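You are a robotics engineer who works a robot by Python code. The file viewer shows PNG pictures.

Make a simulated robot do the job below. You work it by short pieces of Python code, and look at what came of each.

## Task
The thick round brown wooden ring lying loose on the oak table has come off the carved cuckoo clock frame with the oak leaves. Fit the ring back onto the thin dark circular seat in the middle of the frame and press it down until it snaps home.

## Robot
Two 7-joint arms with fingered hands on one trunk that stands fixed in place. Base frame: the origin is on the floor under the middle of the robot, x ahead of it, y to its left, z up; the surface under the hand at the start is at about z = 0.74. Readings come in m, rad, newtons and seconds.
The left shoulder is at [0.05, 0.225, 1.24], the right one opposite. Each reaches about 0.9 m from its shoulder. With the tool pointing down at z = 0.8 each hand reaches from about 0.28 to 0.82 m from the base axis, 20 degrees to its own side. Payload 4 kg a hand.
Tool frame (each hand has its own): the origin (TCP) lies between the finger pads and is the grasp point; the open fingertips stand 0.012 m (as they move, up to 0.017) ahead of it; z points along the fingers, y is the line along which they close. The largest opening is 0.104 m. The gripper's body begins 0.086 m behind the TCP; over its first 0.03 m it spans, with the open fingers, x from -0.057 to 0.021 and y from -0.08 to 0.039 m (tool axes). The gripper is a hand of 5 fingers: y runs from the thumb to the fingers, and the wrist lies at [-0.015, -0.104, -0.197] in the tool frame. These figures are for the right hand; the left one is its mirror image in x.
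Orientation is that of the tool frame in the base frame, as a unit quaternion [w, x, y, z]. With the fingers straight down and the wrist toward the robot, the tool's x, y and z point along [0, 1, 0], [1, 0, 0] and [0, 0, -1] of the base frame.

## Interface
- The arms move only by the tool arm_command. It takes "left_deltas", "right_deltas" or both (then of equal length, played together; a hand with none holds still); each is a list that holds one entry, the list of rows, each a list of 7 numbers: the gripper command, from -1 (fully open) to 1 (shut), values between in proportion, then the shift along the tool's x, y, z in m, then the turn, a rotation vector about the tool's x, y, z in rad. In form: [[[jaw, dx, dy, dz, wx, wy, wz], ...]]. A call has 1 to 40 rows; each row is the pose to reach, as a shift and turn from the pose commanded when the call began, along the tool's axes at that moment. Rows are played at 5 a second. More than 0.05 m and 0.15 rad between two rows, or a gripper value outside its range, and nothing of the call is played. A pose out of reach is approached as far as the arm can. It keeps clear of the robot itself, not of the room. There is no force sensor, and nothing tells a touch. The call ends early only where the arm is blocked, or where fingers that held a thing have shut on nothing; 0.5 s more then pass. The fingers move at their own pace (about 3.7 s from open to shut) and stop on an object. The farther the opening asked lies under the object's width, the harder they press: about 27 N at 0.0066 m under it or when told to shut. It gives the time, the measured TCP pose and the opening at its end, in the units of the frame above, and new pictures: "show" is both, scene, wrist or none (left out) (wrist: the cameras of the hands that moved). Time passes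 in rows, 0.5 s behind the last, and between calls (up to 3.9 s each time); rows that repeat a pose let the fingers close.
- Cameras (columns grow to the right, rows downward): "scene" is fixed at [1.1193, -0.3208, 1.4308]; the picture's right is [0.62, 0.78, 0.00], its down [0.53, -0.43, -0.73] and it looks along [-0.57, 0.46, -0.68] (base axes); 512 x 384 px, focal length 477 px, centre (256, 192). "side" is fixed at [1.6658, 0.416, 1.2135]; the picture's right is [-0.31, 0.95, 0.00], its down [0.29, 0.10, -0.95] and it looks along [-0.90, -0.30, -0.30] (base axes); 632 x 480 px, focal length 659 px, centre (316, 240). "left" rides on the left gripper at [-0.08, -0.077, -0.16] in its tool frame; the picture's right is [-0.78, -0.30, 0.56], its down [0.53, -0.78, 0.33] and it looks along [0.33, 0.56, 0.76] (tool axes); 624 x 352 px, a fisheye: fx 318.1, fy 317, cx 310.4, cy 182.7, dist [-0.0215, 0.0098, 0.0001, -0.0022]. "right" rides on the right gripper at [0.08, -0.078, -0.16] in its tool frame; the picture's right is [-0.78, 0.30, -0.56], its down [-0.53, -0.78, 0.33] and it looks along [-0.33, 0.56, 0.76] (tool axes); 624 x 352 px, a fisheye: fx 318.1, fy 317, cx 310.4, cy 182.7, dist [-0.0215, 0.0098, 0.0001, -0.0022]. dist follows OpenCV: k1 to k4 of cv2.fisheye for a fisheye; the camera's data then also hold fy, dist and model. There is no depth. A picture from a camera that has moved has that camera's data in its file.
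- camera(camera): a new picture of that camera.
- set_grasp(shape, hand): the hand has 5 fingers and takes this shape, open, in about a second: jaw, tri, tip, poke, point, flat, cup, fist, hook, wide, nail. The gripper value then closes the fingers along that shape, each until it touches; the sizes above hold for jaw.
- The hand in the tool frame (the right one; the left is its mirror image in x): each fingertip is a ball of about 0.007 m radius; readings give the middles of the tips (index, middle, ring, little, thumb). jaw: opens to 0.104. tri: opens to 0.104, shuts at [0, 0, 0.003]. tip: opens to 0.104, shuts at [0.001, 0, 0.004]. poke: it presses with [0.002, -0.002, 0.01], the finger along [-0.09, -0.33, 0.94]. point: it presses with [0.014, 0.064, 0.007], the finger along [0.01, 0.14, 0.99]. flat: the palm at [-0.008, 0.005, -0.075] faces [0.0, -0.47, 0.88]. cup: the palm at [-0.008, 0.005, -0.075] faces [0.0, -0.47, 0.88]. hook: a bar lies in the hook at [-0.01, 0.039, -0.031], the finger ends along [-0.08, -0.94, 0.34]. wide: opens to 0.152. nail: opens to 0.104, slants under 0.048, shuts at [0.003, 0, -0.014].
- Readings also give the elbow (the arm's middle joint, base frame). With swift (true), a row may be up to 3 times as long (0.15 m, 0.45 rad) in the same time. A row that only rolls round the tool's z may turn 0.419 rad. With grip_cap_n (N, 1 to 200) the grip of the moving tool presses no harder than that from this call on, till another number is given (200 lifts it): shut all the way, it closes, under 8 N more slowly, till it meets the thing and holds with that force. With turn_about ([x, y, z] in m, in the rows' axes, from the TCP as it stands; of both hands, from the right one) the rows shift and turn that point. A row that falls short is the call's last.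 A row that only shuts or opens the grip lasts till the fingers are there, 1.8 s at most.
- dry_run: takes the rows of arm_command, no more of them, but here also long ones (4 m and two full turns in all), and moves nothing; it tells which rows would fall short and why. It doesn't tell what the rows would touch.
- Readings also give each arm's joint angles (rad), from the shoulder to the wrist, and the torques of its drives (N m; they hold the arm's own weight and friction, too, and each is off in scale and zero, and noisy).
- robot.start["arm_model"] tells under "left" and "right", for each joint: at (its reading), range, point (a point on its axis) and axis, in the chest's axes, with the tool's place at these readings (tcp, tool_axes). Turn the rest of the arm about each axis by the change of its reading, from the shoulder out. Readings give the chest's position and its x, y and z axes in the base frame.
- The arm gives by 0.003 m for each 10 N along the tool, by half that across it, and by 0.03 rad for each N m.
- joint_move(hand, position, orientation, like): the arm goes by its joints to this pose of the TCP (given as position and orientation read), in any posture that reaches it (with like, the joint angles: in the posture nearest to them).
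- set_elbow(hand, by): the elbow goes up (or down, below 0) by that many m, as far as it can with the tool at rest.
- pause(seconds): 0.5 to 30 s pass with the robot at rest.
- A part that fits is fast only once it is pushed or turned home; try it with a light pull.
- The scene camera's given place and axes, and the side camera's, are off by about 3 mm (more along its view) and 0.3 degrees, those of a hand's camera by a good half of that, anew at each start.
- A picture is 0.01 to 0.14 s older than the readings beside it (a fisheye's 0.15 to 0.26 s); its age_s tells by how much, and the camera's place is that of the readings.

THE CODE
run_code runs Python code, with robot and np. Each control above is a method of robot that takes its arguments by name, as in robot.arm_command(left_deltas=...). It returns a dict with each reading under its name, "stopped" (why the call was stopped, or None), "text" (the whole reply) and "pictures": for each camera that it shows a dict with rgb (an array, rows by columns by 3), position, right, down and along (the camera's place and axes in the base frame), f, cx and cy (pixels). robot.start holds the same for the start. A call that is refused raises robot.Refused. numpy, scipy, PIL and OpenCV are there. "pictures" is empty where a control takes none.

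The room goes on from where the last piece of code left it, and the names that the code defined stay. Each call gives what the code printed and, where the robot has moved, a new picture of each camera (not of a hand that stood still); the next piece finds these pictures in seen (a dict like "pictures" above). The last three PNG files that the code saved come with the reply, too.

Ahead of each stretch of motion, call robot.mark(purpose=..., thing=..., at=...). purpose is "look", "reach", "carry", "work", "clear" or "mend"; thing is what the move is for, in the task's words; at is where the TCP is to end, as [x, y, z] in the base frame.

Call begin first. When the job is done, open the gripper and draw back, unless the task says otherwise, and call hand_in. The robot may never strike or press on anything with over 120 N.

Request:
begin()

```text
The code runs in /workdir/runs/start0.
clock: 0.0
left_position: [0.5716, 0.2851, 1.0311]
left_orientation: [0.0, 0.668, 0.744, -0.001]
left_width: 0.1037
left_shape: jaw
left_fingertips: [[-0.0055, 0.058, 0.0033], [0.0106, 0.0586, 0.0043], [0.028, 0.0597, 0.0002], [0.0429, 0.0567, -0.019], [-0.0003, -0.0588, 0.0015]]
left_joint angles: [0.803, 0.831, -0.579, 1.923, 0.719, -1.592, 0.733]
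left_joint torques: [14.67, 5.99, 6.35, 2.92, -0.52, 0.62, 0.0]
left_elbow: [0.2351, 0.4763, 1.0816]
right_position: [0.6221, -0.1784, 0.9876]
right_orientation: [0.0, 0.668, 0.744, 0.0]
right_width: 0.1039
right_shape: jaw
right_fingertips: [[0.0053, 0.0582, 0.0034], [-0.0112, 0.0589, 0.0039], [-0.0286, 0.0586, -0.0003], [-0.0435, 0.0567, -0.0188], [-0.0003, -0.0591, 0.0016]]
right_joint angles: [0.679, 0.276, -0.325, 1.723, 0.335, -1.641, 0.272]
right_joint torques: [16.94, 0.68, 3.62, 5.82, -0.21, 0.77, 0.15]
right_elbow: [0.2759, -0.3135, 0.9844]
chest position: [0.0008, -0.0006, 1.2404]
chest axes: [[1.0, 0.0, 0.0], [0.0, 1.0, 0.0], [0.0, 0.0, 1.0]]
at 0 s; pictures: scene, right, left, side
```

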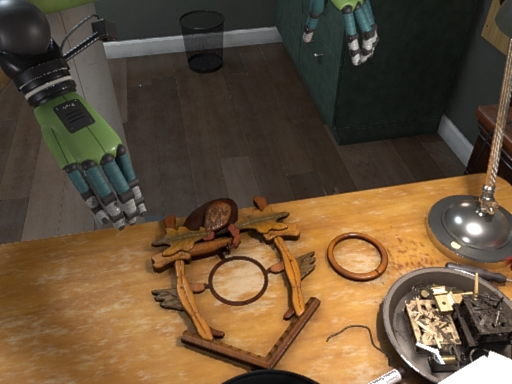

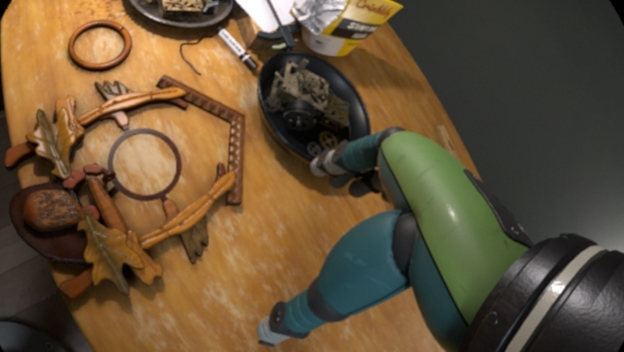

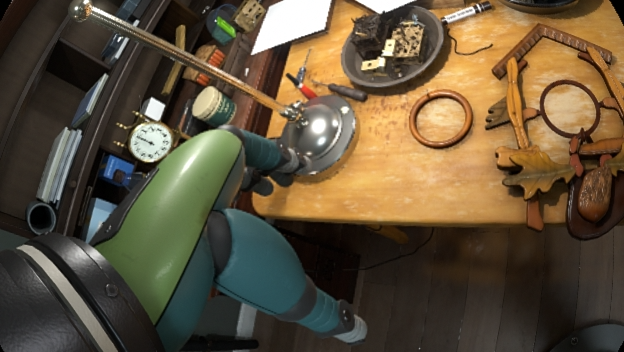

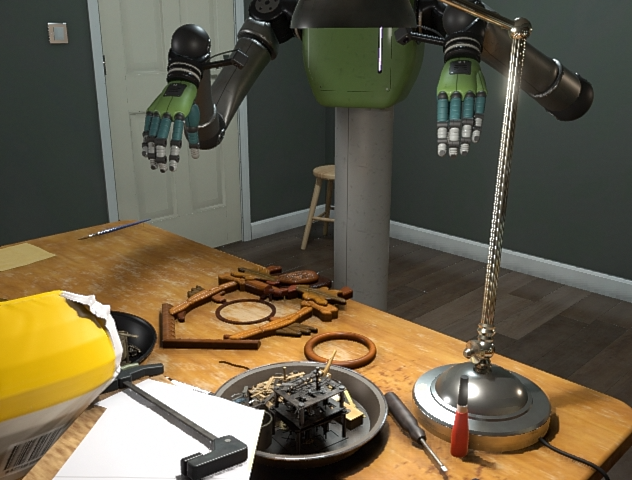

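```python
import numpy as np, cv2, json
from PIL import Image
S=robot.start
print(S.keys())
for k,p in S['pictures'].items():
    print(k,{a:(b if a!='rgb' else b.shape) for a,b in p.items()})
print(S['arm_model'])
def crop(p,box,s,name):
    im=Image.fromarray(p['rgb']).crop(box); im=im.resize((im.width*s,im.height*s),Image.BICUBIC); im.save(name)
P0=S['pictures']
crop(P0['scene'],(140,180,410,384),4,'a.png')
crop(P0['side'],(150,250,400,390),5,'b.png')
crop(P0['left'],(390,10,624,240),4,'c.png')
```

```text
dict_keys(['stopped', 'text', 'clock', 'left_position', 'left_orientation', 'left_width', 'left_shape', 'left_fingertips', 'left_joint angles', 'left_joint torques', 'left_elbow', 'right_position', 'right_orientation', 'right_width', 'right_shape', 'right_fingertips', 'right_joint angles', 'right_joint torques', 'right_elbow', 'chest position', 'chest axes', 'pictures', 'arm_model'])
scene {'position': array([ 1.1193, -0.3208,  1.4308]), 'right': array([0.6241, 0.7813, 0.    ]), 'down': array([ 0.5341, -0.4267, -0.7298]), 'along': array([-0.5702,  0.4555, -0.6836]), 'f': 477.2, 'cx': 256.0, 'cy': 192.0, 'age_s': 0.048, 'rgb': (384, 512, 3)}
right {'position': array([ 0.5376, -0.1073,  1.148 ]), 'right': array([ 0.3783, -0.7393,  0.5572]), 'down': array([-0.714 , -0.6161, -0.3326]), 'along': array([ 0.5891, -0.2719, -0.7609]), 'f': 318.1, 'cx': 310.4, 'cy': 182.7, 'fy': 317.0, 'dist': array([-0.0215,  0.0098,  0.0001, -0.0022]), 'model': 'fisheye', 'age_s': 0.197, 'rgb': (352, 624, 3)}
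left {'position': array([0.5042, 0.1985, 1.1922]), 'right': array([-0.2103, -0.8034, -0.5572]), 'down': array([-0.8312,  0.447 , -0.3308]), 'along': array([ 0.5148,  0.3935, -0.7617]), 'f': 318.1, 'cx': 310.4, 'cy': 182.7, 'fy': 317.0, 'dist': array([-0.0215,  0.0098,  0.0001, -0.0022]), 'model': 'fisheye', 'age_s': 0.18, 'rgb': (352, 624, 3)}
side {'position': array([1.6658, 0.416 , 1.2135]), 'right': array([-0.3127,  0.9499,  0.    ]), 'down': array([ 0.2894,  0.0953, -0.9524]), 'along': array([-0.9047, -0.2978, -0.3047]), 'f': 659.4, 'cx': 316.0, 'cy': 240.0, 'age_s': 0.026, 'rgb': (480, 632, 3)}
{'left': {'at': [0.8025, 0.83043, -0.57962, 1.92405, 0.7196, -1.59104, 0.73321], 'range': [[-1.15192, 2.96706], [-0.40143, 2.56563], [-2.56563, 2.56563], [0.03491, 2.51327], [-2.86234, 2.86234], [-2.00713, 2.00713], [-3.00197, 3.00197]], 'point': [[0.05, 0.155, 0.0], [0.05, 0.225, 0.0], [0.1009, 0.3025, -0.0492], [0.2372, 0.476, -0.1577], [0.3211, 0.4237, -0.1153], [0.467, 0.2886, -0.0114], [0.4999, 0.2922, -0.0554]], 'axis': [[0.0, -1.0, 0.0], [0.695, 0.0, 0.7191], [-0.4851, -0.7382, 0.4688], [0.0635, -0.5644, -0.823], [-0.6505, 0.602, -0.4631], [-0.4511, -0.7967, -0.4021], [-0.5978, -0.0648, 0.799]], 'slides': [False, False, False, False, False, False, False], 'tcp': [0.5724, 0.2849, -0.2087], 'tool_axes': [[-0.1083, 0.9941, -0.0004], [0.9941, 0.1083, -0.0006], [-0.0006, -0.0004, -1.0]]}, 'right': {'at': [0.67876, 0.27594, -0.32446, 1.72212, 0.3351, -1.64113, 0.27192], 'range': [[-1.15192, 2.96706], [-0.40143, 2.56563], [-2.56563, 2.56563], [0.03491, 2.51327], [-2.86234, 2.86234], [-2.00713, 2.00713], [-3.00197, 3.00197]], 'point': [[0.05, -0.155, 0.0], [0.05, -0.225, 0.0], [0.1134, -0.2536, -0.0786], [0.2773, -0.3142, -0.2516], [0.3647, -0.2824, -0.1978], [0.52, -0.2051, -0.0555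], [0.5529, -0.2015, -0.0994]], 'axis': [[0.0, -1.0, 0.0], [-0.7784, 0.0, -0.6278], [0.604, -0.2725, -0.7489], [0.086, -0.912, 0.4012], [0.6922, 0.3443, 0.6343], [0.3168, -0.9346, 0.1616], [0.5982, 0.0647, -0.7987]], 'slides': [False, False, False, False, False, False, False], 'tcp': [0.6222, -0.179, -0.2527], 'tool_axes': [[-0.1075, 0.9942, 0.0], [0.9942, 0.1075, -0.0001], [-0.0001, 0.0, -1.0]]}}
at 0 s; pictures: a.png, b.png, c.png
```

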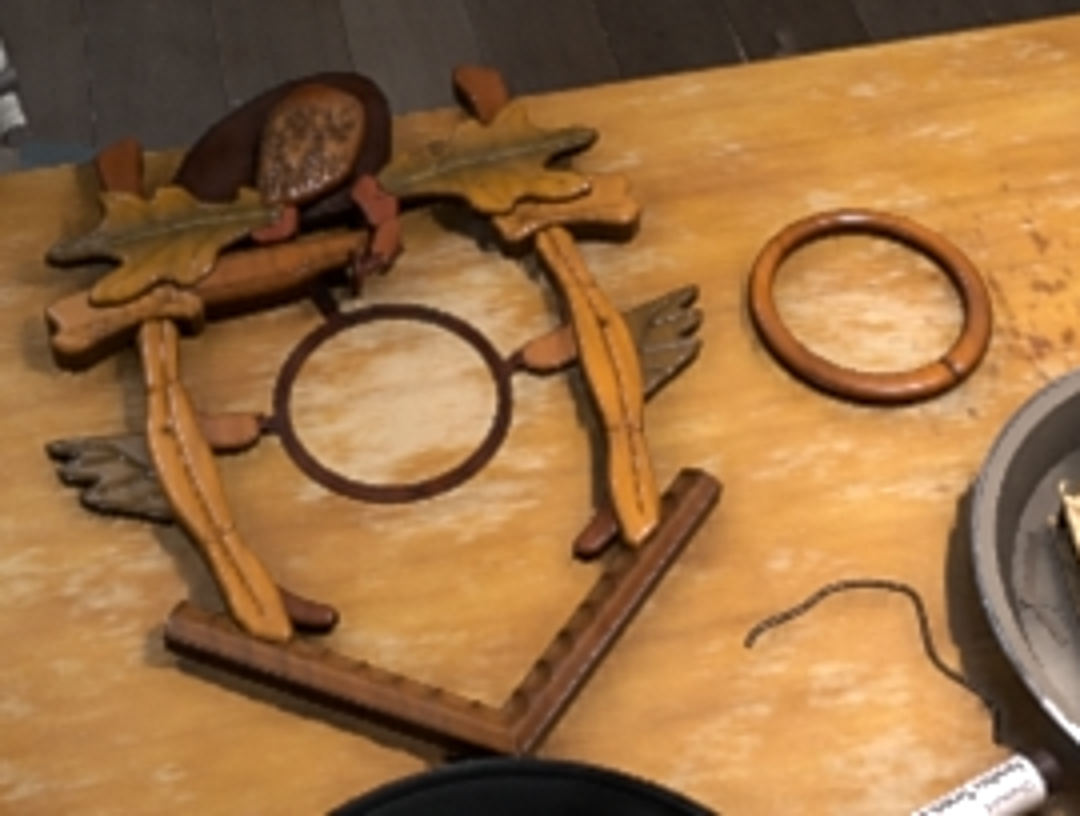

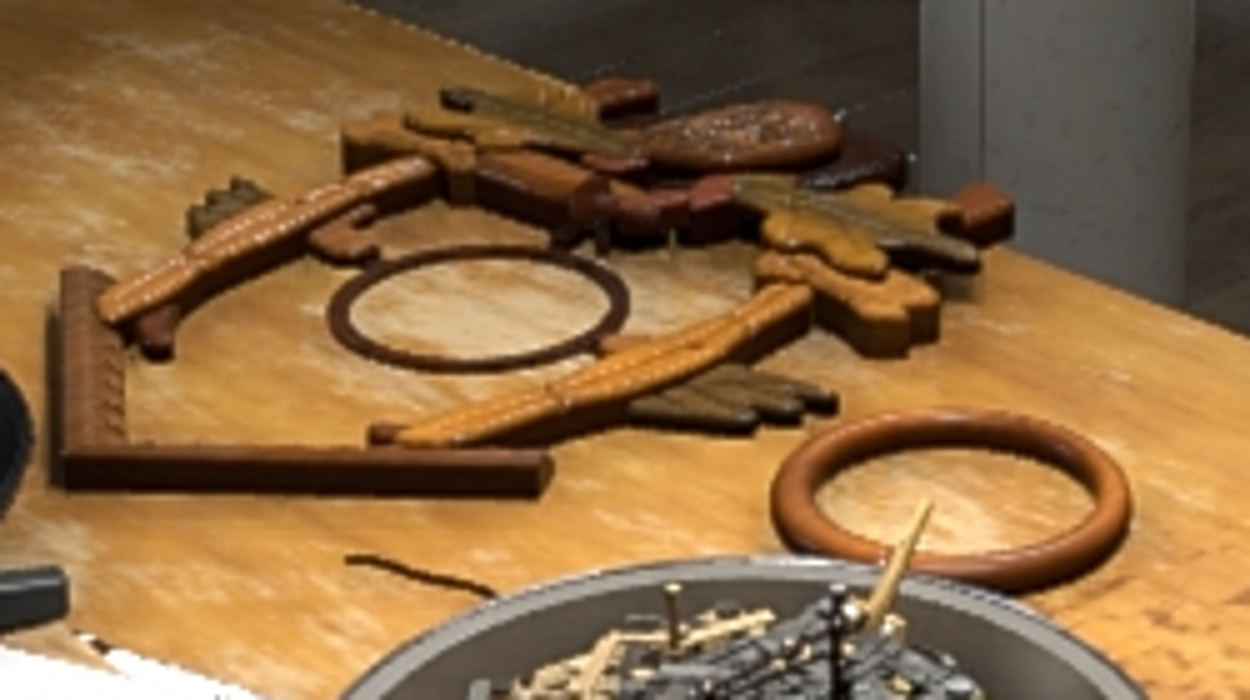

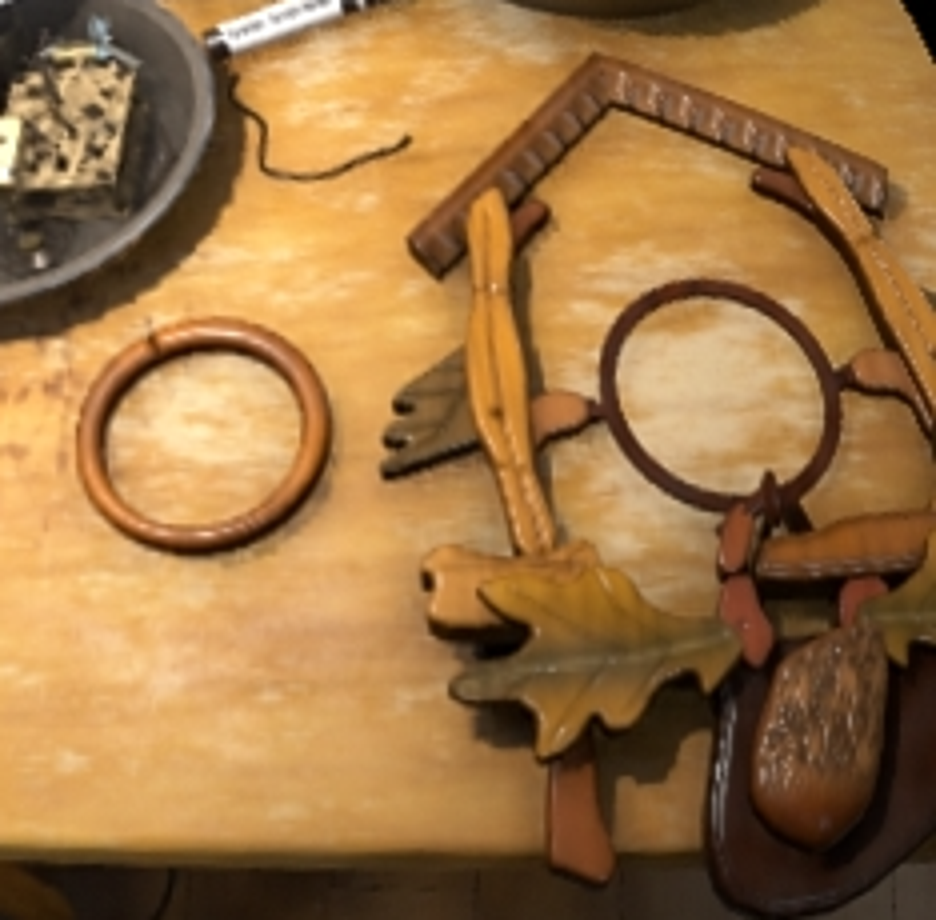

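```python
def proj(p,X):
    X=np.asarray(X,float); d=X-p['position']
    x=d@p['right'];y=d@p['down'];z=d@p['along']
    if p.get('model')=='fisheye':
        r=np.hypot(x,y)+1e-12; th=np.arctan2(r,z); k=p['dist']
        td=th*(1+k[0]*th**2+k[1]*th**4+k[2]*th**6+k[3]*th**8)
        return np.stack([p['cx']+p['f']*td*x/r,p['cy']+p['fy']*td*y/r],-1)
    return np.stack([p['cx']+p['f']*x/z,p['cy']+p['f']*y/z],-1)
def ray(p,uv):
    u,v=uv
    if p.get('model')=='fisheye':
        a=(u-p['cx'])/p['f'];b=(v-p['cy'])/p['fy'];td=np.hypot(a,b);th=td;k=p['dist']
        for _ in range(20): th=td/(1+k[0]*th**2+k[1]*th**4+k[2]*th**6+k[3]*th**8)
        d=np.sin(th)*(a*p['right']+b*p['down'])/td+np.cos(th)*p['along']
    else:
        d=(u-p['cx'])/p['f']*p['right']+(v-p['cy'])/p['f']*p['down']+p['along']
    return d/np.linalg.norm(d)
def onz(p,uv,z):
    d=ray(p,uv);return p['position']+d*(z-p['position'][2])/d[2]
def tri(obs):
    A=np.zeros((3,3));b=np.zeros(3)
    for p,uv in obs:
        d=ray(p,uv);M=np.eye(3)-np.outer(d,d);A+=M;b+=M@p['position']
    X=np.linalg.solve(A,b)
    return X,[np.round(proj(p,X)-uv,1) for p,uv in obs]
def rect(p,z,x0,x1,y0,y1,res):
    xs=np.arange(x1,x0,-res);ys=np.arange(y1,y0,-res)
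    X,Y=np.meshgrid(xs,ys,indexing='ij')
    uv=proj(p,np.stack([X,Y,np.full_like(X,z)],-1)).astype(np.float32)
    return cv2.remap(p['rgb'],uv[...,0]-0.5,uv[...,1]-0.5,cv2.INTER_CUBIC)
print(tri([(P0['scene'],(140+393/4,180+403/4)),(P0['side'],(150+479/5,250+307/5)),(P0['left'],(390+720/4,10+396/4)),(P0['right'],(144.5,164))]))
print(tri([(P0['scene'],(140+870/4,180+305/4)),(P0['side'],(150+951/5,250+498/5)),(P0['left'],(390+204/4,10+434/4)),(P0['right'],(100,45))]))
ims=[rect(P0[k],0.745,0.5,0.9,-0.2,0.25,0.0007) for k in ['scene','side','left','right']]
Image.fromarray(np.vstack([np.hstack(ims[:2]),np.hstack(ims[2:])])).save('a.png')
crop(P0['right'],(0,0,260,310),4,'b.png')
```

```text
(array([ 0.6988612 , -0.03014554,  0.74062538]), [array([-2.2, -1. ]), array([0.7, 1.9]), array([-0.1, -1.5]), array([-0.4, -1.5])])
(array([0.79509903, 0.16915376, 0.74553507]), [array([-3.2, -0.1]), array([0.6, 2.2]), array([-0.7, -1.5]), array([-0.6, -2.1])])
at 0 s; pictures: a.png, b.png
```

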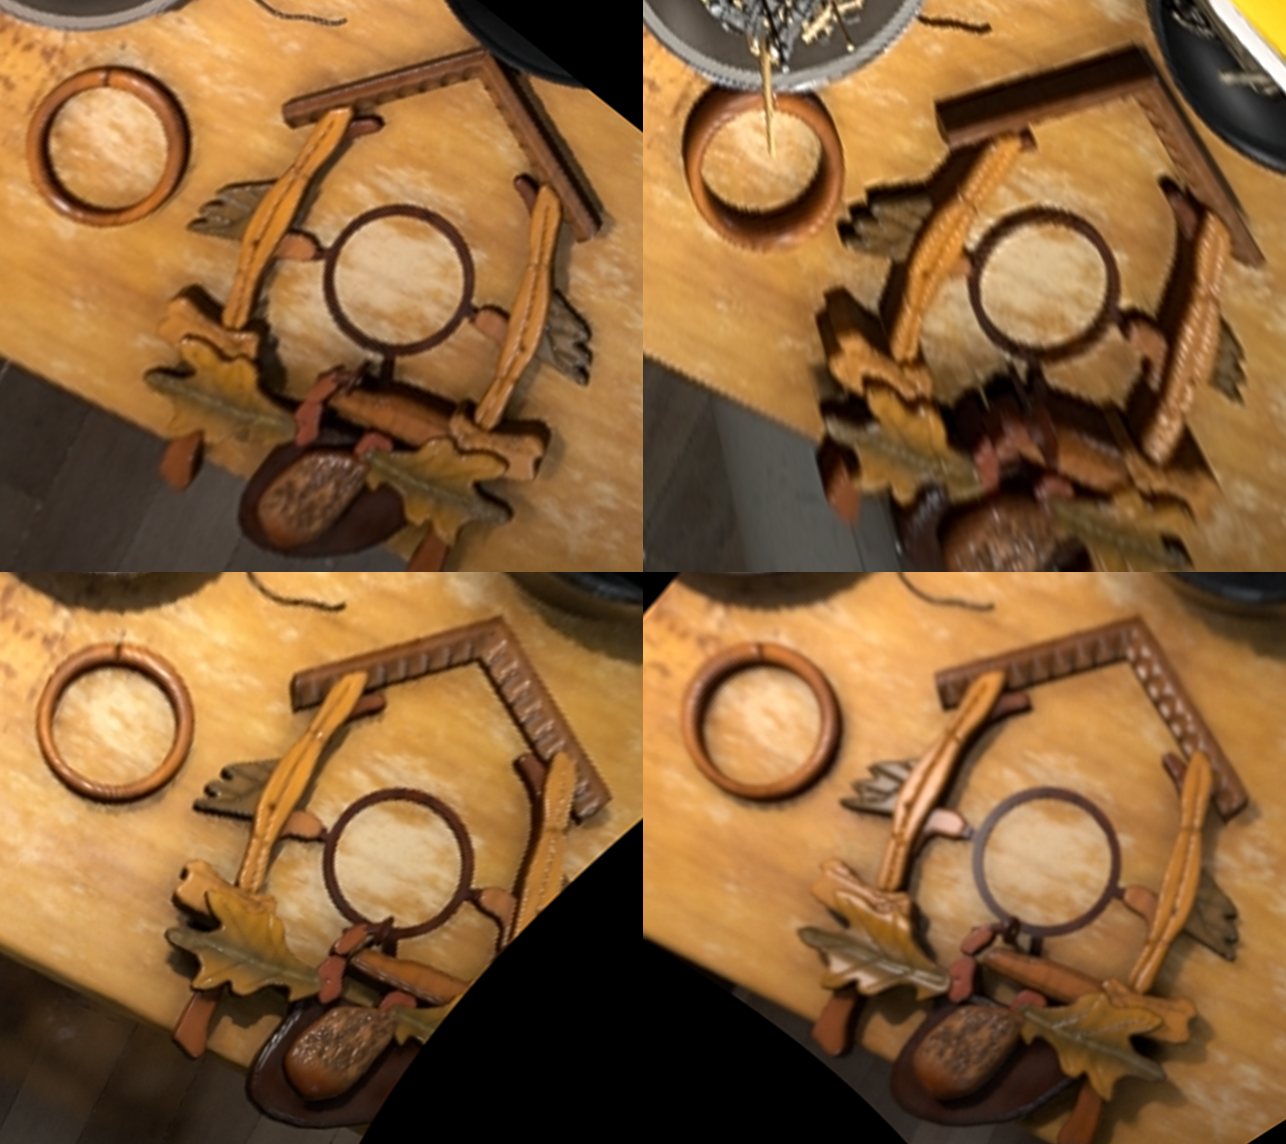

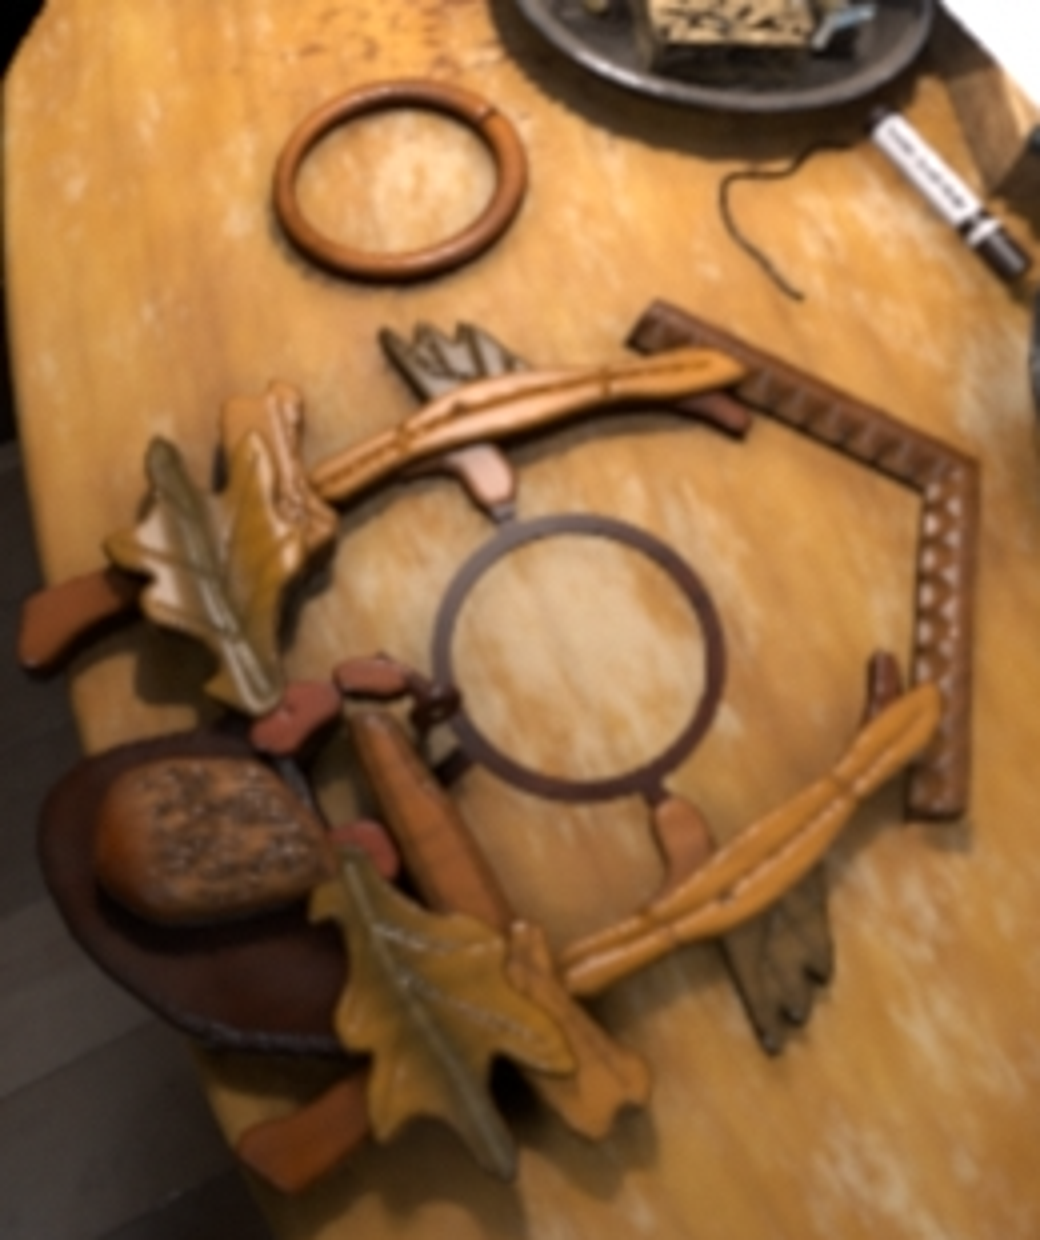

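```python
print('lamp top',tri([(P0['side'],(520,28)),(P0['left'],(80,10))]))
print('lamp joint',tri([(P0['side'],(484,350)),(P0['left'],(295,113)),(P0['scene'],(487,203))]))
from scipy.optimize import least_squares
from scipy.ndimage import map_coordinates, gaussian_filter
def show(p,box,s,curves,name=None):
    im=np.array(Image.fromarray(p['rgb']).crop(box).resize(((box[2]-box[0])*s,(box[3]-box[1])*s),Image.BICUBIC))
    for X,c in curves:
        uv=(proj(p,X)-np.array(box[:2]))*s
        for q in np.atleast_2d(uv): cv2.circle(im,(int(round(q[0])),int(round(q[1]))),1,c,-1)
    if name: Image.fromarray(im).save(name)
    return im
def circ(c,r,n=90):
    a=np.linspace(0,2*np.pi,n,endpoint=False);return np.array(c)+r*np.stack([np.cos(a),np.sin(a),0*a],1)
crop(P0['side'],(205,275,300,335),12,'a.png')
crop(P0['side'],(295,322,385,378),12,'b.png')
crop(P0['side'],(260,0,632,180),3,'c.png')
```

```text
lamp top (array([0.80454186, 0.38905277, 1.21208735]), [array([0. , 2.3]), array([-1.8, -1.4])])
lamp joint (array([0.8977849 , 0.38321914, 0.8307886 ]), [array([-0.2,  1.7]), array([-1.5, -0.9]), array([-1.7, -0.3])])
at 0 s; pictures: a.png, b.png, c.png
```

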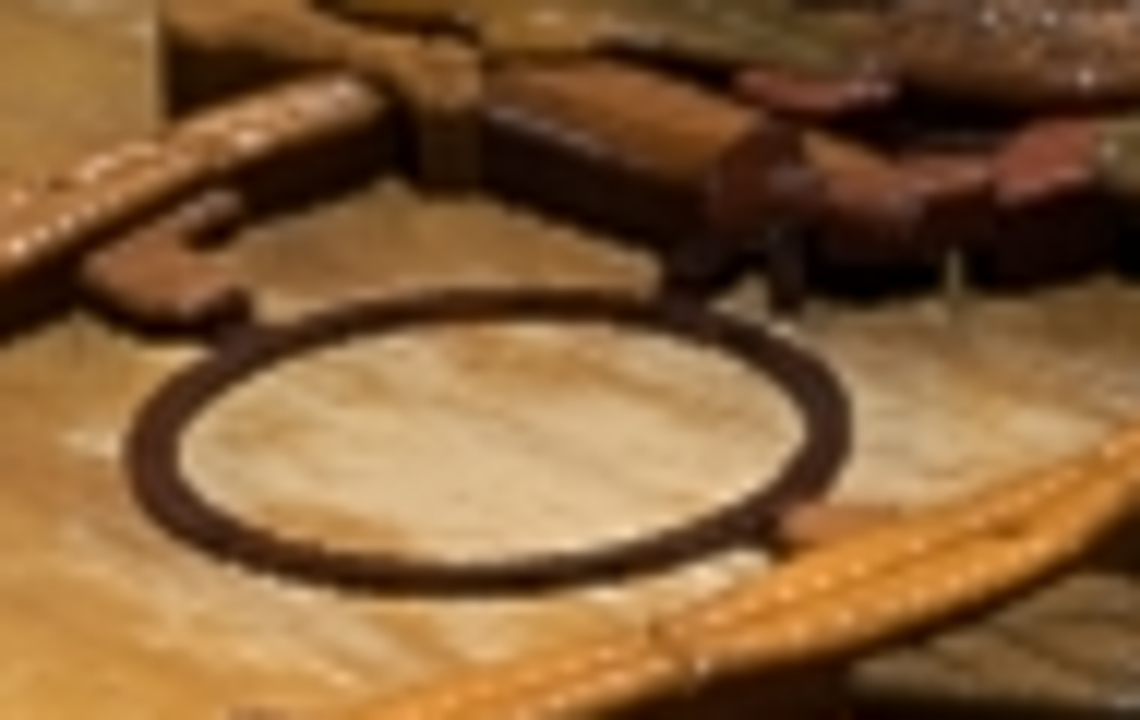

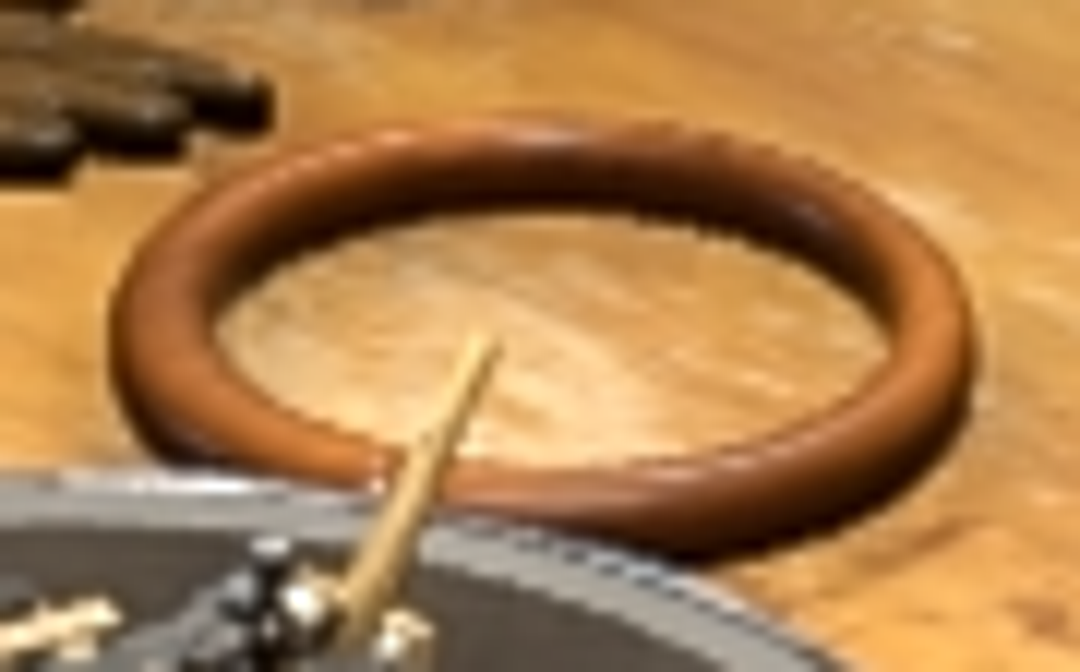

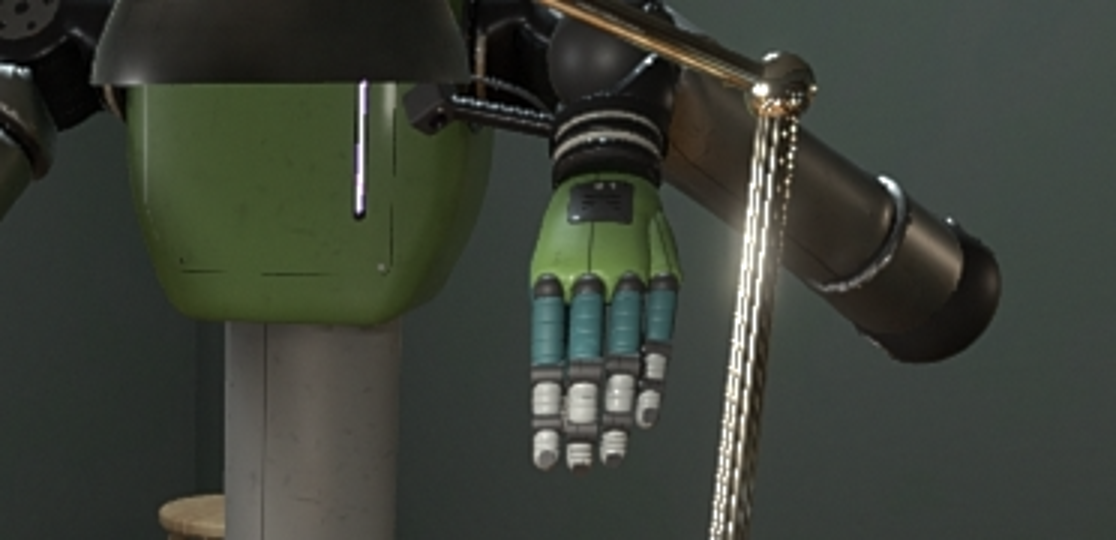

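```python
from scipy.spatial.transform import Rotation as Ro, Slerp
def q2R(q): return Ro.from_quat([q[1],q[2],q[3],q[0]]).as_matrix()
def Rdown(psi,tilt=0):
    R0=np.array([[0,1,0],[1,0,0],[0,0,-1.]])
    return Ro.from_euler('z',psi,degrees=True).as_matrix()@Ro.from_euler('y',-tilt,degrees=True).as_matrix()@R0
cmd={'p':np.array(S['left_position']),'R':q2R(S['left_orientation'])}
def gw(w): return float(np.clip(1-w/0.052,-1,1))
def rows_of(poses):
    return [[float(g)]+list(map(float,cmd['R'].T@(np.array(p)-cmd['p'])))+list(map(float,Ro.from_matrix(cmd['R'].T@R).as_rotvec())) for g,p,R in poses]
def line(p1,R1,n,g,p0=None,R0=None,ease=True):
    p0=cmd['p'] if p0 is None else np.array(p0);R0=cmd['R'] if R0 is None else R0
    sl=Slerp([0,1],Ro.from_matrix([R0,R1]));out=[]
    for i in range(1,n+1):
        t=i/n;s=t*t*(3-2*t) if ease else t
        out.append((g,p0+(np.array(p1)-p0)*s,sl(s).as_matrix()))
    return out
LOG=[]
def play(poses,**kw):
    r=robot.arm_command(left_deltas=[rows_of(poses)],**kw)
    cmd['p']=np.array(poses[-1][1]);cmd['R']=poses[-1][2]
    LOG.append((cmd['p'].copy(),r))
    print('stopped',r['stopped'],'cmd',cmd['p'].round(4))
    for k in r:
        if k.startswith('left'):print(k,r[k])
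    return r
print('beak',tri([(P0['left'],(390+768/4,10+472/4)),(P0['right'],(457/4,692/4)),(P0['side'],(205+790/12,275+185/12))]))
ringc=np.array([0.795,0.169,0.747]);seatc=np.array([0.699,-0.030,0.741])
def u(psi):return np.array([np.cos(np.radians(psi)),np.sin(np.radians(psi)),0])
for psi in(-12,-25):
    g=ringc-0.048*u(psi);g[2]=0.75
    pl=seatc-0.048*u(-52);pl[2]=0.74
    r=robot.dry_run(left_deltas=[rows_of([(0.3,g+[0,0,0.05],Rdown(psi,3)),(0.3,g,Rdown(psi,3)),(0.3,g+[0,0,0.06],Rdown(psi,3)),(0.3,pl+[0,0,0.06],Rdown(-52,3)),(0.3,pl,Rdown(-52,3)),(0.3,seatc+[0,0,0.015],Rdown(-52,0))])])
    print(psi,r['text'])
```

```text
beak (array([ 0.64994196, -0.0104288 ,  0.76768817]), [array([-0.7,  1.2]), array([-3.4, -1.4]), array([-3.6, -0.2])])
-12 every row is in reach
left fingertips at the last pose, as now bent (base frame): [[0.731, -0.079, 0.753], [0.745, -0.069, 0.752], [0.759, -0.06, 0.756], [0.769, -0.048, 0.775], [0.664, 0.017, 0.754]]
-25 every row is in reach
left fingertips at the last pose, as now bent (base frame): [[0.731, -0.079, 0.753], [0.745, -0.069, 0.752], [0.759, -0.06, 0.756], [0.769, -0.048, 0.775], [0.664, 0.017, 0.754]]
at 0 s; pictures: scene, side
```

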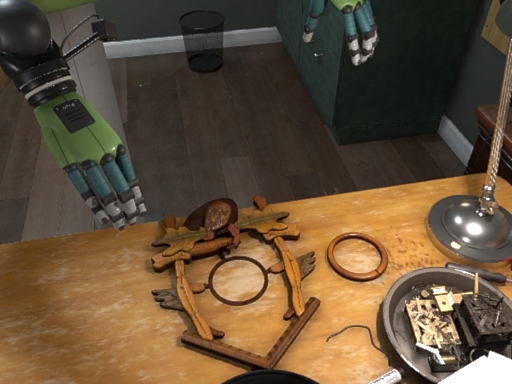

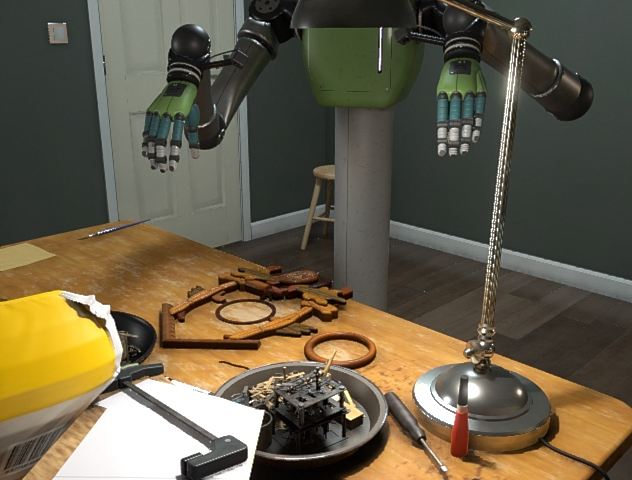

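```python
PSI=-20
g=ringc-0.048*u(PSI);g[2]=0.752
robot.mark(purpose='reach',thing='thick round brown wooden ring',at=g.tolist())
r=robot.set_grasp(shape='tri',hand='left');print(r['left_fingertips'])
r=play(line(g+[0,0,0.05],Rdown(PSI,2),14,gw(0.036)))
```

```text
[[-0.0073, 0.0582, 0.0032], [0.0086, 0.0592, 0.0042], [0.025, -0.0084, -0.0506], [0.0358, -0.0095, -0.056], [-0.0003, -0.0588, 0.0015]]
stopped None cmd [0.7499 0.1854 0.802 ]
left_position [0.7505, 0.1866, 0.8023]
left_orientation [0.011, 0.818, 0.575, 0.011]
left_width 0.0368
left_shape tri
left_fingertips [[-0.0088, 0.0246, 0.0043], [0.0091, 0.0251, 0.0035], [0.0252, -0.007, -0.0549], [0.0363, -0.0074, -0.0622], [0.0, -0.0265, 0.0034]]
left_joint angles [0.935, 0.278, -0.782, 0.735, 0.833, -0.778, -0.126]
left_joint torques [20.48, 1.98, 3.74, 5.77, 0.0, 0.89, 0.03]
left_elbow [0.329, 0.3102, 1.0499]
left joints allow a turn about the tool's z of [0.349, -1.222]
at 4 s; pictures: scene, left, side
```

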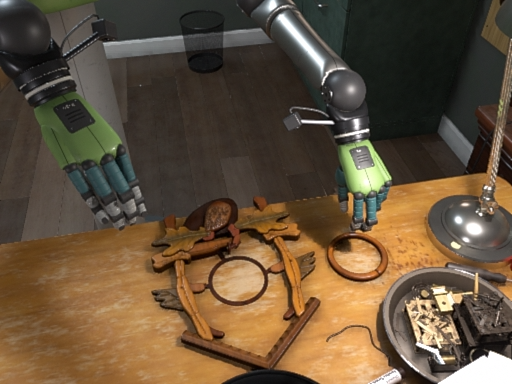

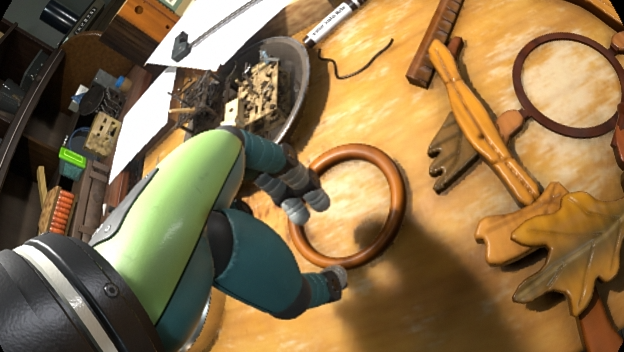

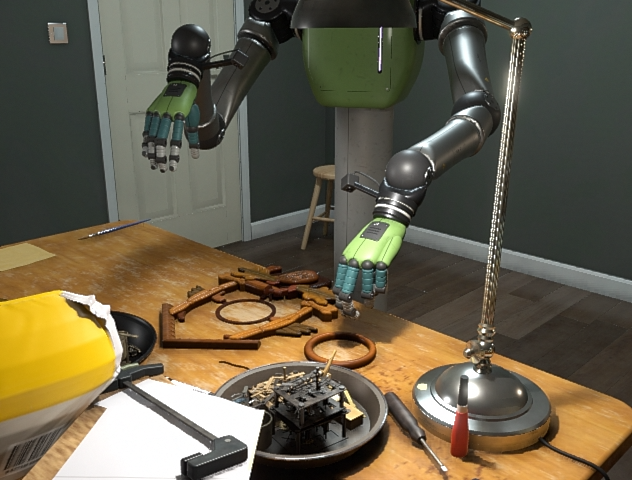

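```python
P1=dict(seen)
def edges(p,c,R,r,kind,win=3.0,n=120,chan=1):
    # returns list of (uv, side, strength, angle); side +1 outer, -1 inner
    G=gaussian_filter(p['rgb'][...,chan].astype(float),0.5);out=[]
    for a in np.linspace(0,2*np.pi,n,endpoint=False):
        e=np.array([np.cos(a),np.sin(a),0]);t=np.array([-np.sin(a),np.cos(a),0]);m=np.array(c)+R*e
        for s in(1,-1):
            if kind=='torus':
                v=m-p['position'];nn=np.cross(t,v);nn/=np.linalg.norm(nn)
                if nn@e<0:nn=-nn
            else: nn=e
            X=m+s*r*nn;q=proj(p,X);tt=proj(p,X+1e-4*t)-q;tt/=np.linalg.norm(tt);n2=np.array([-tt[1],tt[0]])
            if n2@(q-proj(p,m))<0:n2=-n2
            ds=np.arange(-win,win+.01,0.1);Q=q+ds[:,None]*n2
            if Q.min()<2 or Q[:,0].max()>G.shape[1]-2 or Q[:,1].max()>G.shape[0]-2:continue
            v=map_coordinates(G,[Q[:,1]-.5,Q[:,0]-.5],order=3);gr=np.gradient(v,0.1);i=gr.argmax()
            if 0<i<len(ds)-1 and gr[i]>8: out.append((Q[i],s,gr[i],a))
    return out
AA=np.linspace(0,2*np.pi,720,endpoint=False)
def torus_res(p,E,c,R,r,N=np.eye(3)):
    C=np.array(c)+R*np.stack([np.cos(AA),np.sin(AA),0*AA],1)@N.T-p['position']
    D=np.array([ray(p,e[0]) for e in E])
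    d2=(C**2).sum(1)[None]-(D@C.T)**2
    return np.sqrt(np.maximum(d2.min(1),0))-r
def flat_res(p,E,c,R,r):
    X=np.array([onz(p,e[0],c[2]) for e in E]);s=np.array([e[1] for e in E])
    return np.hypot(*(X-c)[:,:2].T)-R-s*r
def fit(ps,c,R,r,kind,fixz=False,fixR=False):
    x=np.r_[c,R,r];f=torus_res if kind=='torus' else flat_res
    for win in(4,2.5,2):
        Es=[edges(p,x[:3],x[3],x[4],kind,win) for p in ps]
        def F(x):return np.r_[np.concatenate([f(p,E,x[:3],x[3],x[4]) for p,E in zip(ps,Es)]),(x[2]-c[2])*1e3*fixz,(x[3]-R)*1e3*fixR]
        o=least_squares(F,x,loss='soft_l1',f_scale=0.0002,x_scale=0.001);x=o.x
    return x,np.median(abs(o.fun)),Es
for nm,ps,fz in[('L1',[P1['left']],1),('L0',[P0['left']],1),('R0',[P0['right']],1),('L0L1',[P0['left'],P1['left']],0),('all',[P0['left'],P1['left'],P0['right']],0)]:
    x,e,Es=fit(ps,[0.795,0.169,0.7465],0.048,0.0065,'torus',fz);print(nm,'ring',x.round(4),round(e,5))
    y,e,Es=fit(ps,[0.699,-0.03,0.741],0.049,0.0037,'flat',fz);print(nm,'seat',y.round(4),round(e,5))
Rm=q2R(r['left_orientation']);tips=np.array(r['left_position'])+np.array(r['left_fingertips'])@Rm.T
show(P1['left'],(260,120,430,300),6,[(circ(x[:3],x[3]),(0,255,0)),(tips,(255,0,0))],'a.png')
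show(P1['left'],(480,10,624,180),6,[(circ(y[:3],y[3]),(0,255,0))],'b.png')
show(P1['side'],(295,270,395,380),9,[(circ(x[:3],x[3]),(0,255,0)),(tips,(255,0,0))],'c.png')
```

```text
L1 ring [0.792  0.1681 0.7465 0.0485 0.0064] 0.0006
L1 seat [ 0.6983 -0.031   0.741   0.0491  0.0045] 0.00029
L0 ring [0.7922 0.1701 0.7465 0.0488 0.0067] 0.0005
L0 seat [ 0.6978 -0.0304  0.741   0.0492  0.0042] 0.00032
R0 ring [0.7924 0.1661 0.7465 0.0487 0.0069] 0.00039
R0 seat [ 0.6988 -0.0318  0.741   0.049   0.0039] 0.00024
L0L1 ring [0.7971 0.1694 0.7389 0.0499 0.0067] 0.00063
L0L1 seat [ 0.6979 -0.0304  0.7414  0.049   0.0044] 0.00038
all ring [0.7955 0.1695 0.7416 0.0494 0.0068] 0.00058
all seat [ 0.6987 -0.0314  0.7398  0.0492  0.0042] 0.00042
at 4 s; pictures: a.png, b.png, c.png
```

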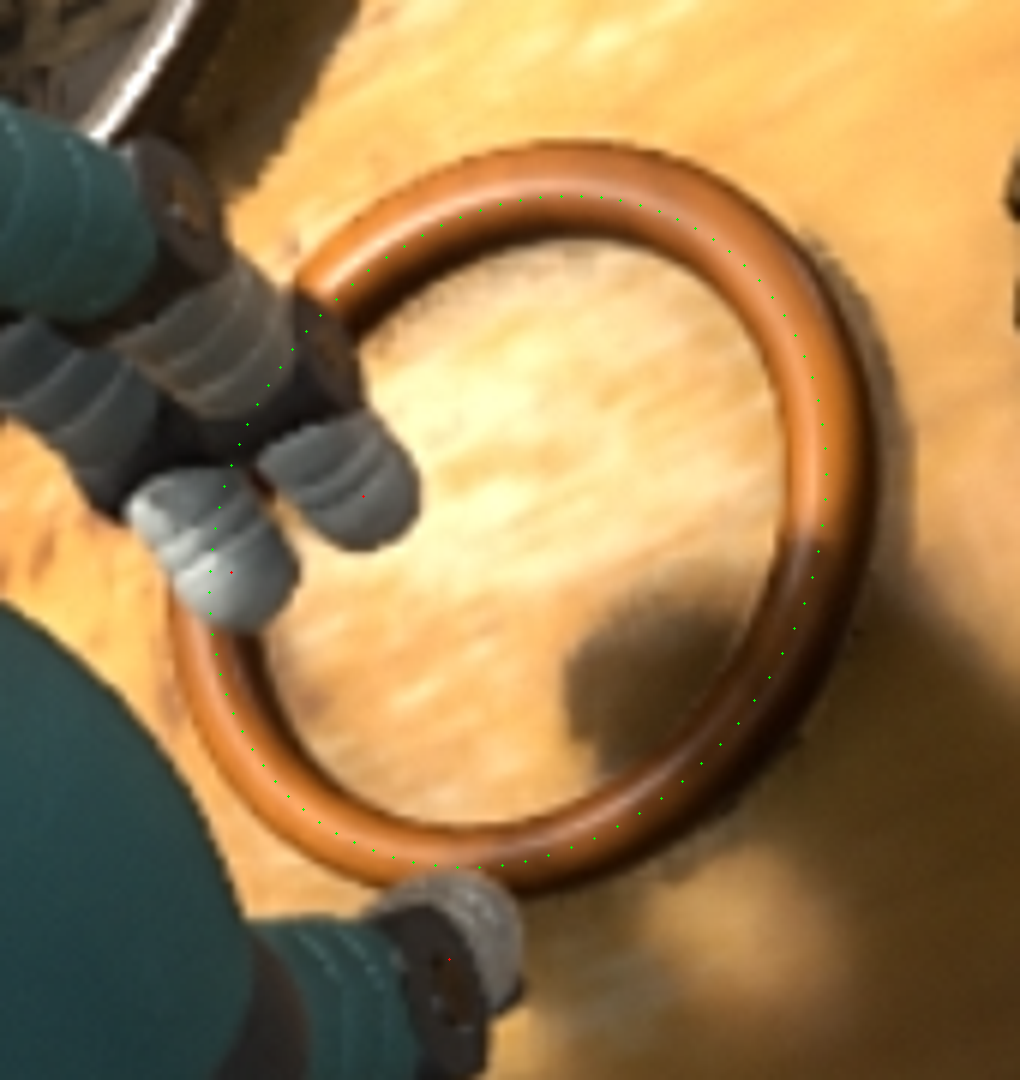

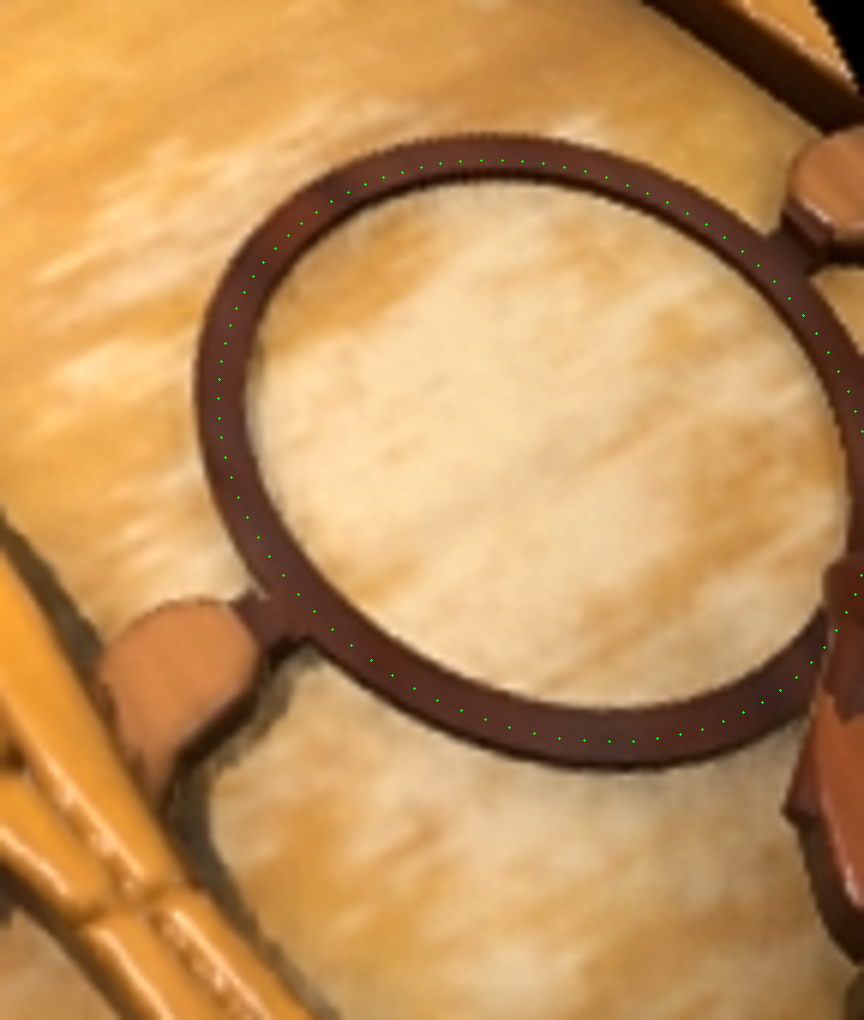

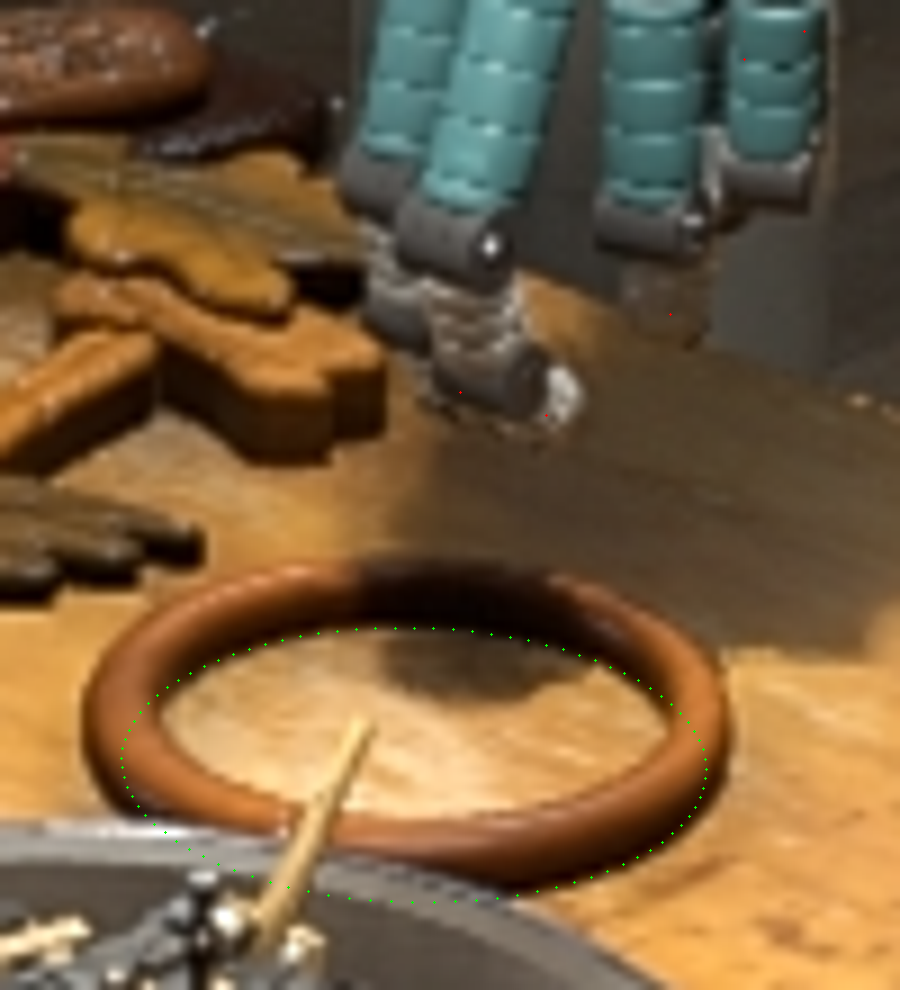

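```python
def gray(im):
    g=im[...,2].astype(np.float32)*0.6+im[...,1].astype(np.float32)*0.4;return g
def match(pa,pb,x,y,z=0.739,h=0.02,m=0.008,res=0.0005):
    A=gray(rect(pa,z,x-h,x+h,y-h,y+h,res));B=gray(rect(pb,z,x-h-m,x+h+m,y-h-m,y+h+m,res))
    if A.min()<1 or B.min()<1:return None
    hp=lambda I:cv2.GaussianBlur(I,(0,0),2)-cv2.GaussianBlur(I,(0,0),12)
    C=cv2.matchTemplate(hp(B),hp(A),cv2.TM_CCOEFF_NORMED);i,j=np.unravel_index(C.argmax(),C.shape)
    if not(0<i<C.shape[0]-1 and 0<j<C.shape[1]-1) or C.max()<0.7:return None
    di=0.5*(C[i-1,j]-C[i+1,j])/(C[i-1,j]-2*C[i,j]+C[i+1,j]);dj=0.5*(C[i,j-1]-C[i,j+1])/(C[i,j-1]-2*C[i,j]+C[i,j+1])
    return proj(pb,[x+m-(i+di)*res,y+m-(j+dj)*res,z]),C.max()
pts=[(0.70,-0.03),(0.71,-0.02),(0.69,-0.04),(0.785,-0.04),(0.78,-0.07),(0.80,0.16),(0.88,0.04),(0.875,0.02),(0.86,0.08),(0.83,0.085),(0.89,0.06),(0.90,-0.02),(0.72,0.2),(0.76,0.27),(0.84,0.26),(0.87,0.25),(0.7,-0.23),(0.6,-0.24),(0.8,0.09),(0.87,0.11),(0.64,-0.19),(0.78,-0.21)]
views=[('left',P0['left']),('left',P1['left']),('right',P0['right']),('scene',P0['scene']),('side',P0['side'])]
obs=[];pp=[]
for x_,y_ in pts:
    o=[]
    ref=0 if y_>-0.1 else 2
    for k,(nm,p) in enumerate(views):
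        if k==ref:continue
        m_=match(views[ref][1],p,x_,y_)
        if m_ is not None:o.append((k,m_[0]))
    if o:
        o.append((ref,proj(views[ref][1],[x_,y_,0.739])));obs+=[(len(pp),k,uv) for k,uv in o];pp.append((x_,y_))
    print((x_,y_),[k for k,_ in o])
names=['left','right','scene','side']
def corr(p,d):
    M=np.stack([p['right'],p['down'],p['along']],1);M2=M@Ro.from_rotvec(d[3:6]).as_matrix()
    q=dict(p);q['position']=p['position']+M@d[:3];q['right'],q['down'],q['along']=M2.T;return q
free=[[(4,(520,28)),(0,(80,10))],[(3,(140+870/4,180+305/4)),(4,(295+542/12,322+338/12)),(0,proj(P0['left'],[0.7922,0.1701,0.7465])),(1,proj(P1['left'],[0.792,0.1681,0.7465])),(2,proj(P0['right'],[0.7924,0.1661,0.7465]))],
[(3,(140+393/4,180+403/4)),(4,(205+487/12,275+441/12)),(0,proj(P0['left'],[0.6978,-0.0304,0.741])),(1,proj(P1['left'],[0.6983,-0.031,0.741])),(2,proj(P0['right'],[0.6988,-0.0318,0.741]))]]
tipobs=[(tips[0],(260+360/6,120+492/6)),(tips[1],(260+237/6,120+571/6))]
def F(v):
    d=v[:24].reshape(4,6);z=v[24];fr=v[25:34].reshape(3,3);e=v[34:46].reshape(2,6);xy=v[46:].reshape(-1,2)
    V=[corr(p,d[names.index(n)]+(e[k] if k<2 else 0)) for k,(n,p) in enumerate(views)]
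    out=[(proj(V[k],[*xy[i],z])-uv)/0.4 for i,k,uv in obs]
    for X,o in zip(fr,free): out+=[(proj(V[k],X)-uv)/0.8 for k,uv in o]
    out+=[(proj(corr(P1['left'],d[0]),X)-uv)/1.0 for X,uv in tipobs]
    for k in range(4):
        s=0.6 if k<2 else 1;out+=[d[k,:3]/(0.002*s),d[k,3:]/(0.004*s)]
    out+=[e[:,:3].ravel()/0.0004,e[:,3:].ravel()/0.001]
    return np.concatenate(out)
v0=np.r_[np.zeros(24),0.739,0.8045,0.389,1.212,0.793,0.168,0.745,0.699,-0.031,0.74,np.zeros(12),np.ravel(pp)]
o=least_squares(F,v0,loss='soft_l1',x_scale=0.001)
sd=np.sqrt(np.diag(np.linalg.inv(o.jac.T@o.jac)))
D=o.x[:24].reshape(4,6);print(D.round(4));print('table',o.x[24],sd[24]);print(o.x[25:34].reshape(3,3).round(4),sd[25:34].round(4));print(o.x[34:46].round(4),np.median(abs(o.fun)))
```

```text
(0.7, -0.03) [1, 2, 3, 4, 0]
(0.71, -0.02) [2, 3, 0]
(0.69, -0.04) [1, 2, 3, 4, 0]
(0.785, -0.04) [1, 2, 0]
(0.78, -0.07) [2, 3, 4, 0]
(0.8, 0.16) [2, 3, 0]
(0.88, 0.04) [1, 2, 3, 0]
(0.875, 0.02) [1, 2, 3, 0]
(0.86, 0.08) [1, 2, 3, 0]
(0.83, 0.085) [1, 2, 3, 4, 0]
(0.89, 0.06) [1, 2, 3, 0]
(0.9, -0.02) [1, 2, 4, 0]
(0.72, 0.2) []
(0.76, 0.27) [4, 0]
(0.84, 0.26) [3, 4, 0]
(0.87, 0.25) [3, 0]
(0.7, -0.23) [3, 4, 2]
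(0.6, -0.24) [3, 4, 2]
(0.8, 0.09) [3, 0]
(0.87, 0.11) [1, 2, 3, 0]
(0.64, -0.19) []
(0.78, -0.21) []
[[-0.0001  0.0001 -0.0005 -0.0002  0.0005  0.0006]
 [ 0.0002  0.0005 -0.0017 -0.0005 -0.0009  0.0007]
 [-0.0009  0.0008  0.0026  0.0004 -0.005   0.004 ]
 [ 0.0016  0.0017 -0.0012 -0.0012 -0.0007  0.0021]]
table 0.7389771419718691 0.001248690239470384
[[ 0.8084  0.3911  1.2109]
 [ 0.7938  0.1689  0.7436]
 [ 0.6982 -0.0317  0.7397]] [0.0034 0.0016 0.0015 0.0011 0.0009 0.0015 0.001  0.001  0.0015]
[ 0.0001 -0.0003 -0.      0.0007  0.0002  0.0002 -0.0001  0.0002 -0.
 -0.0006  0.     -0.0001] 0.2459722322082314
at 4 s; pictures: none, as the robot has not moved
```

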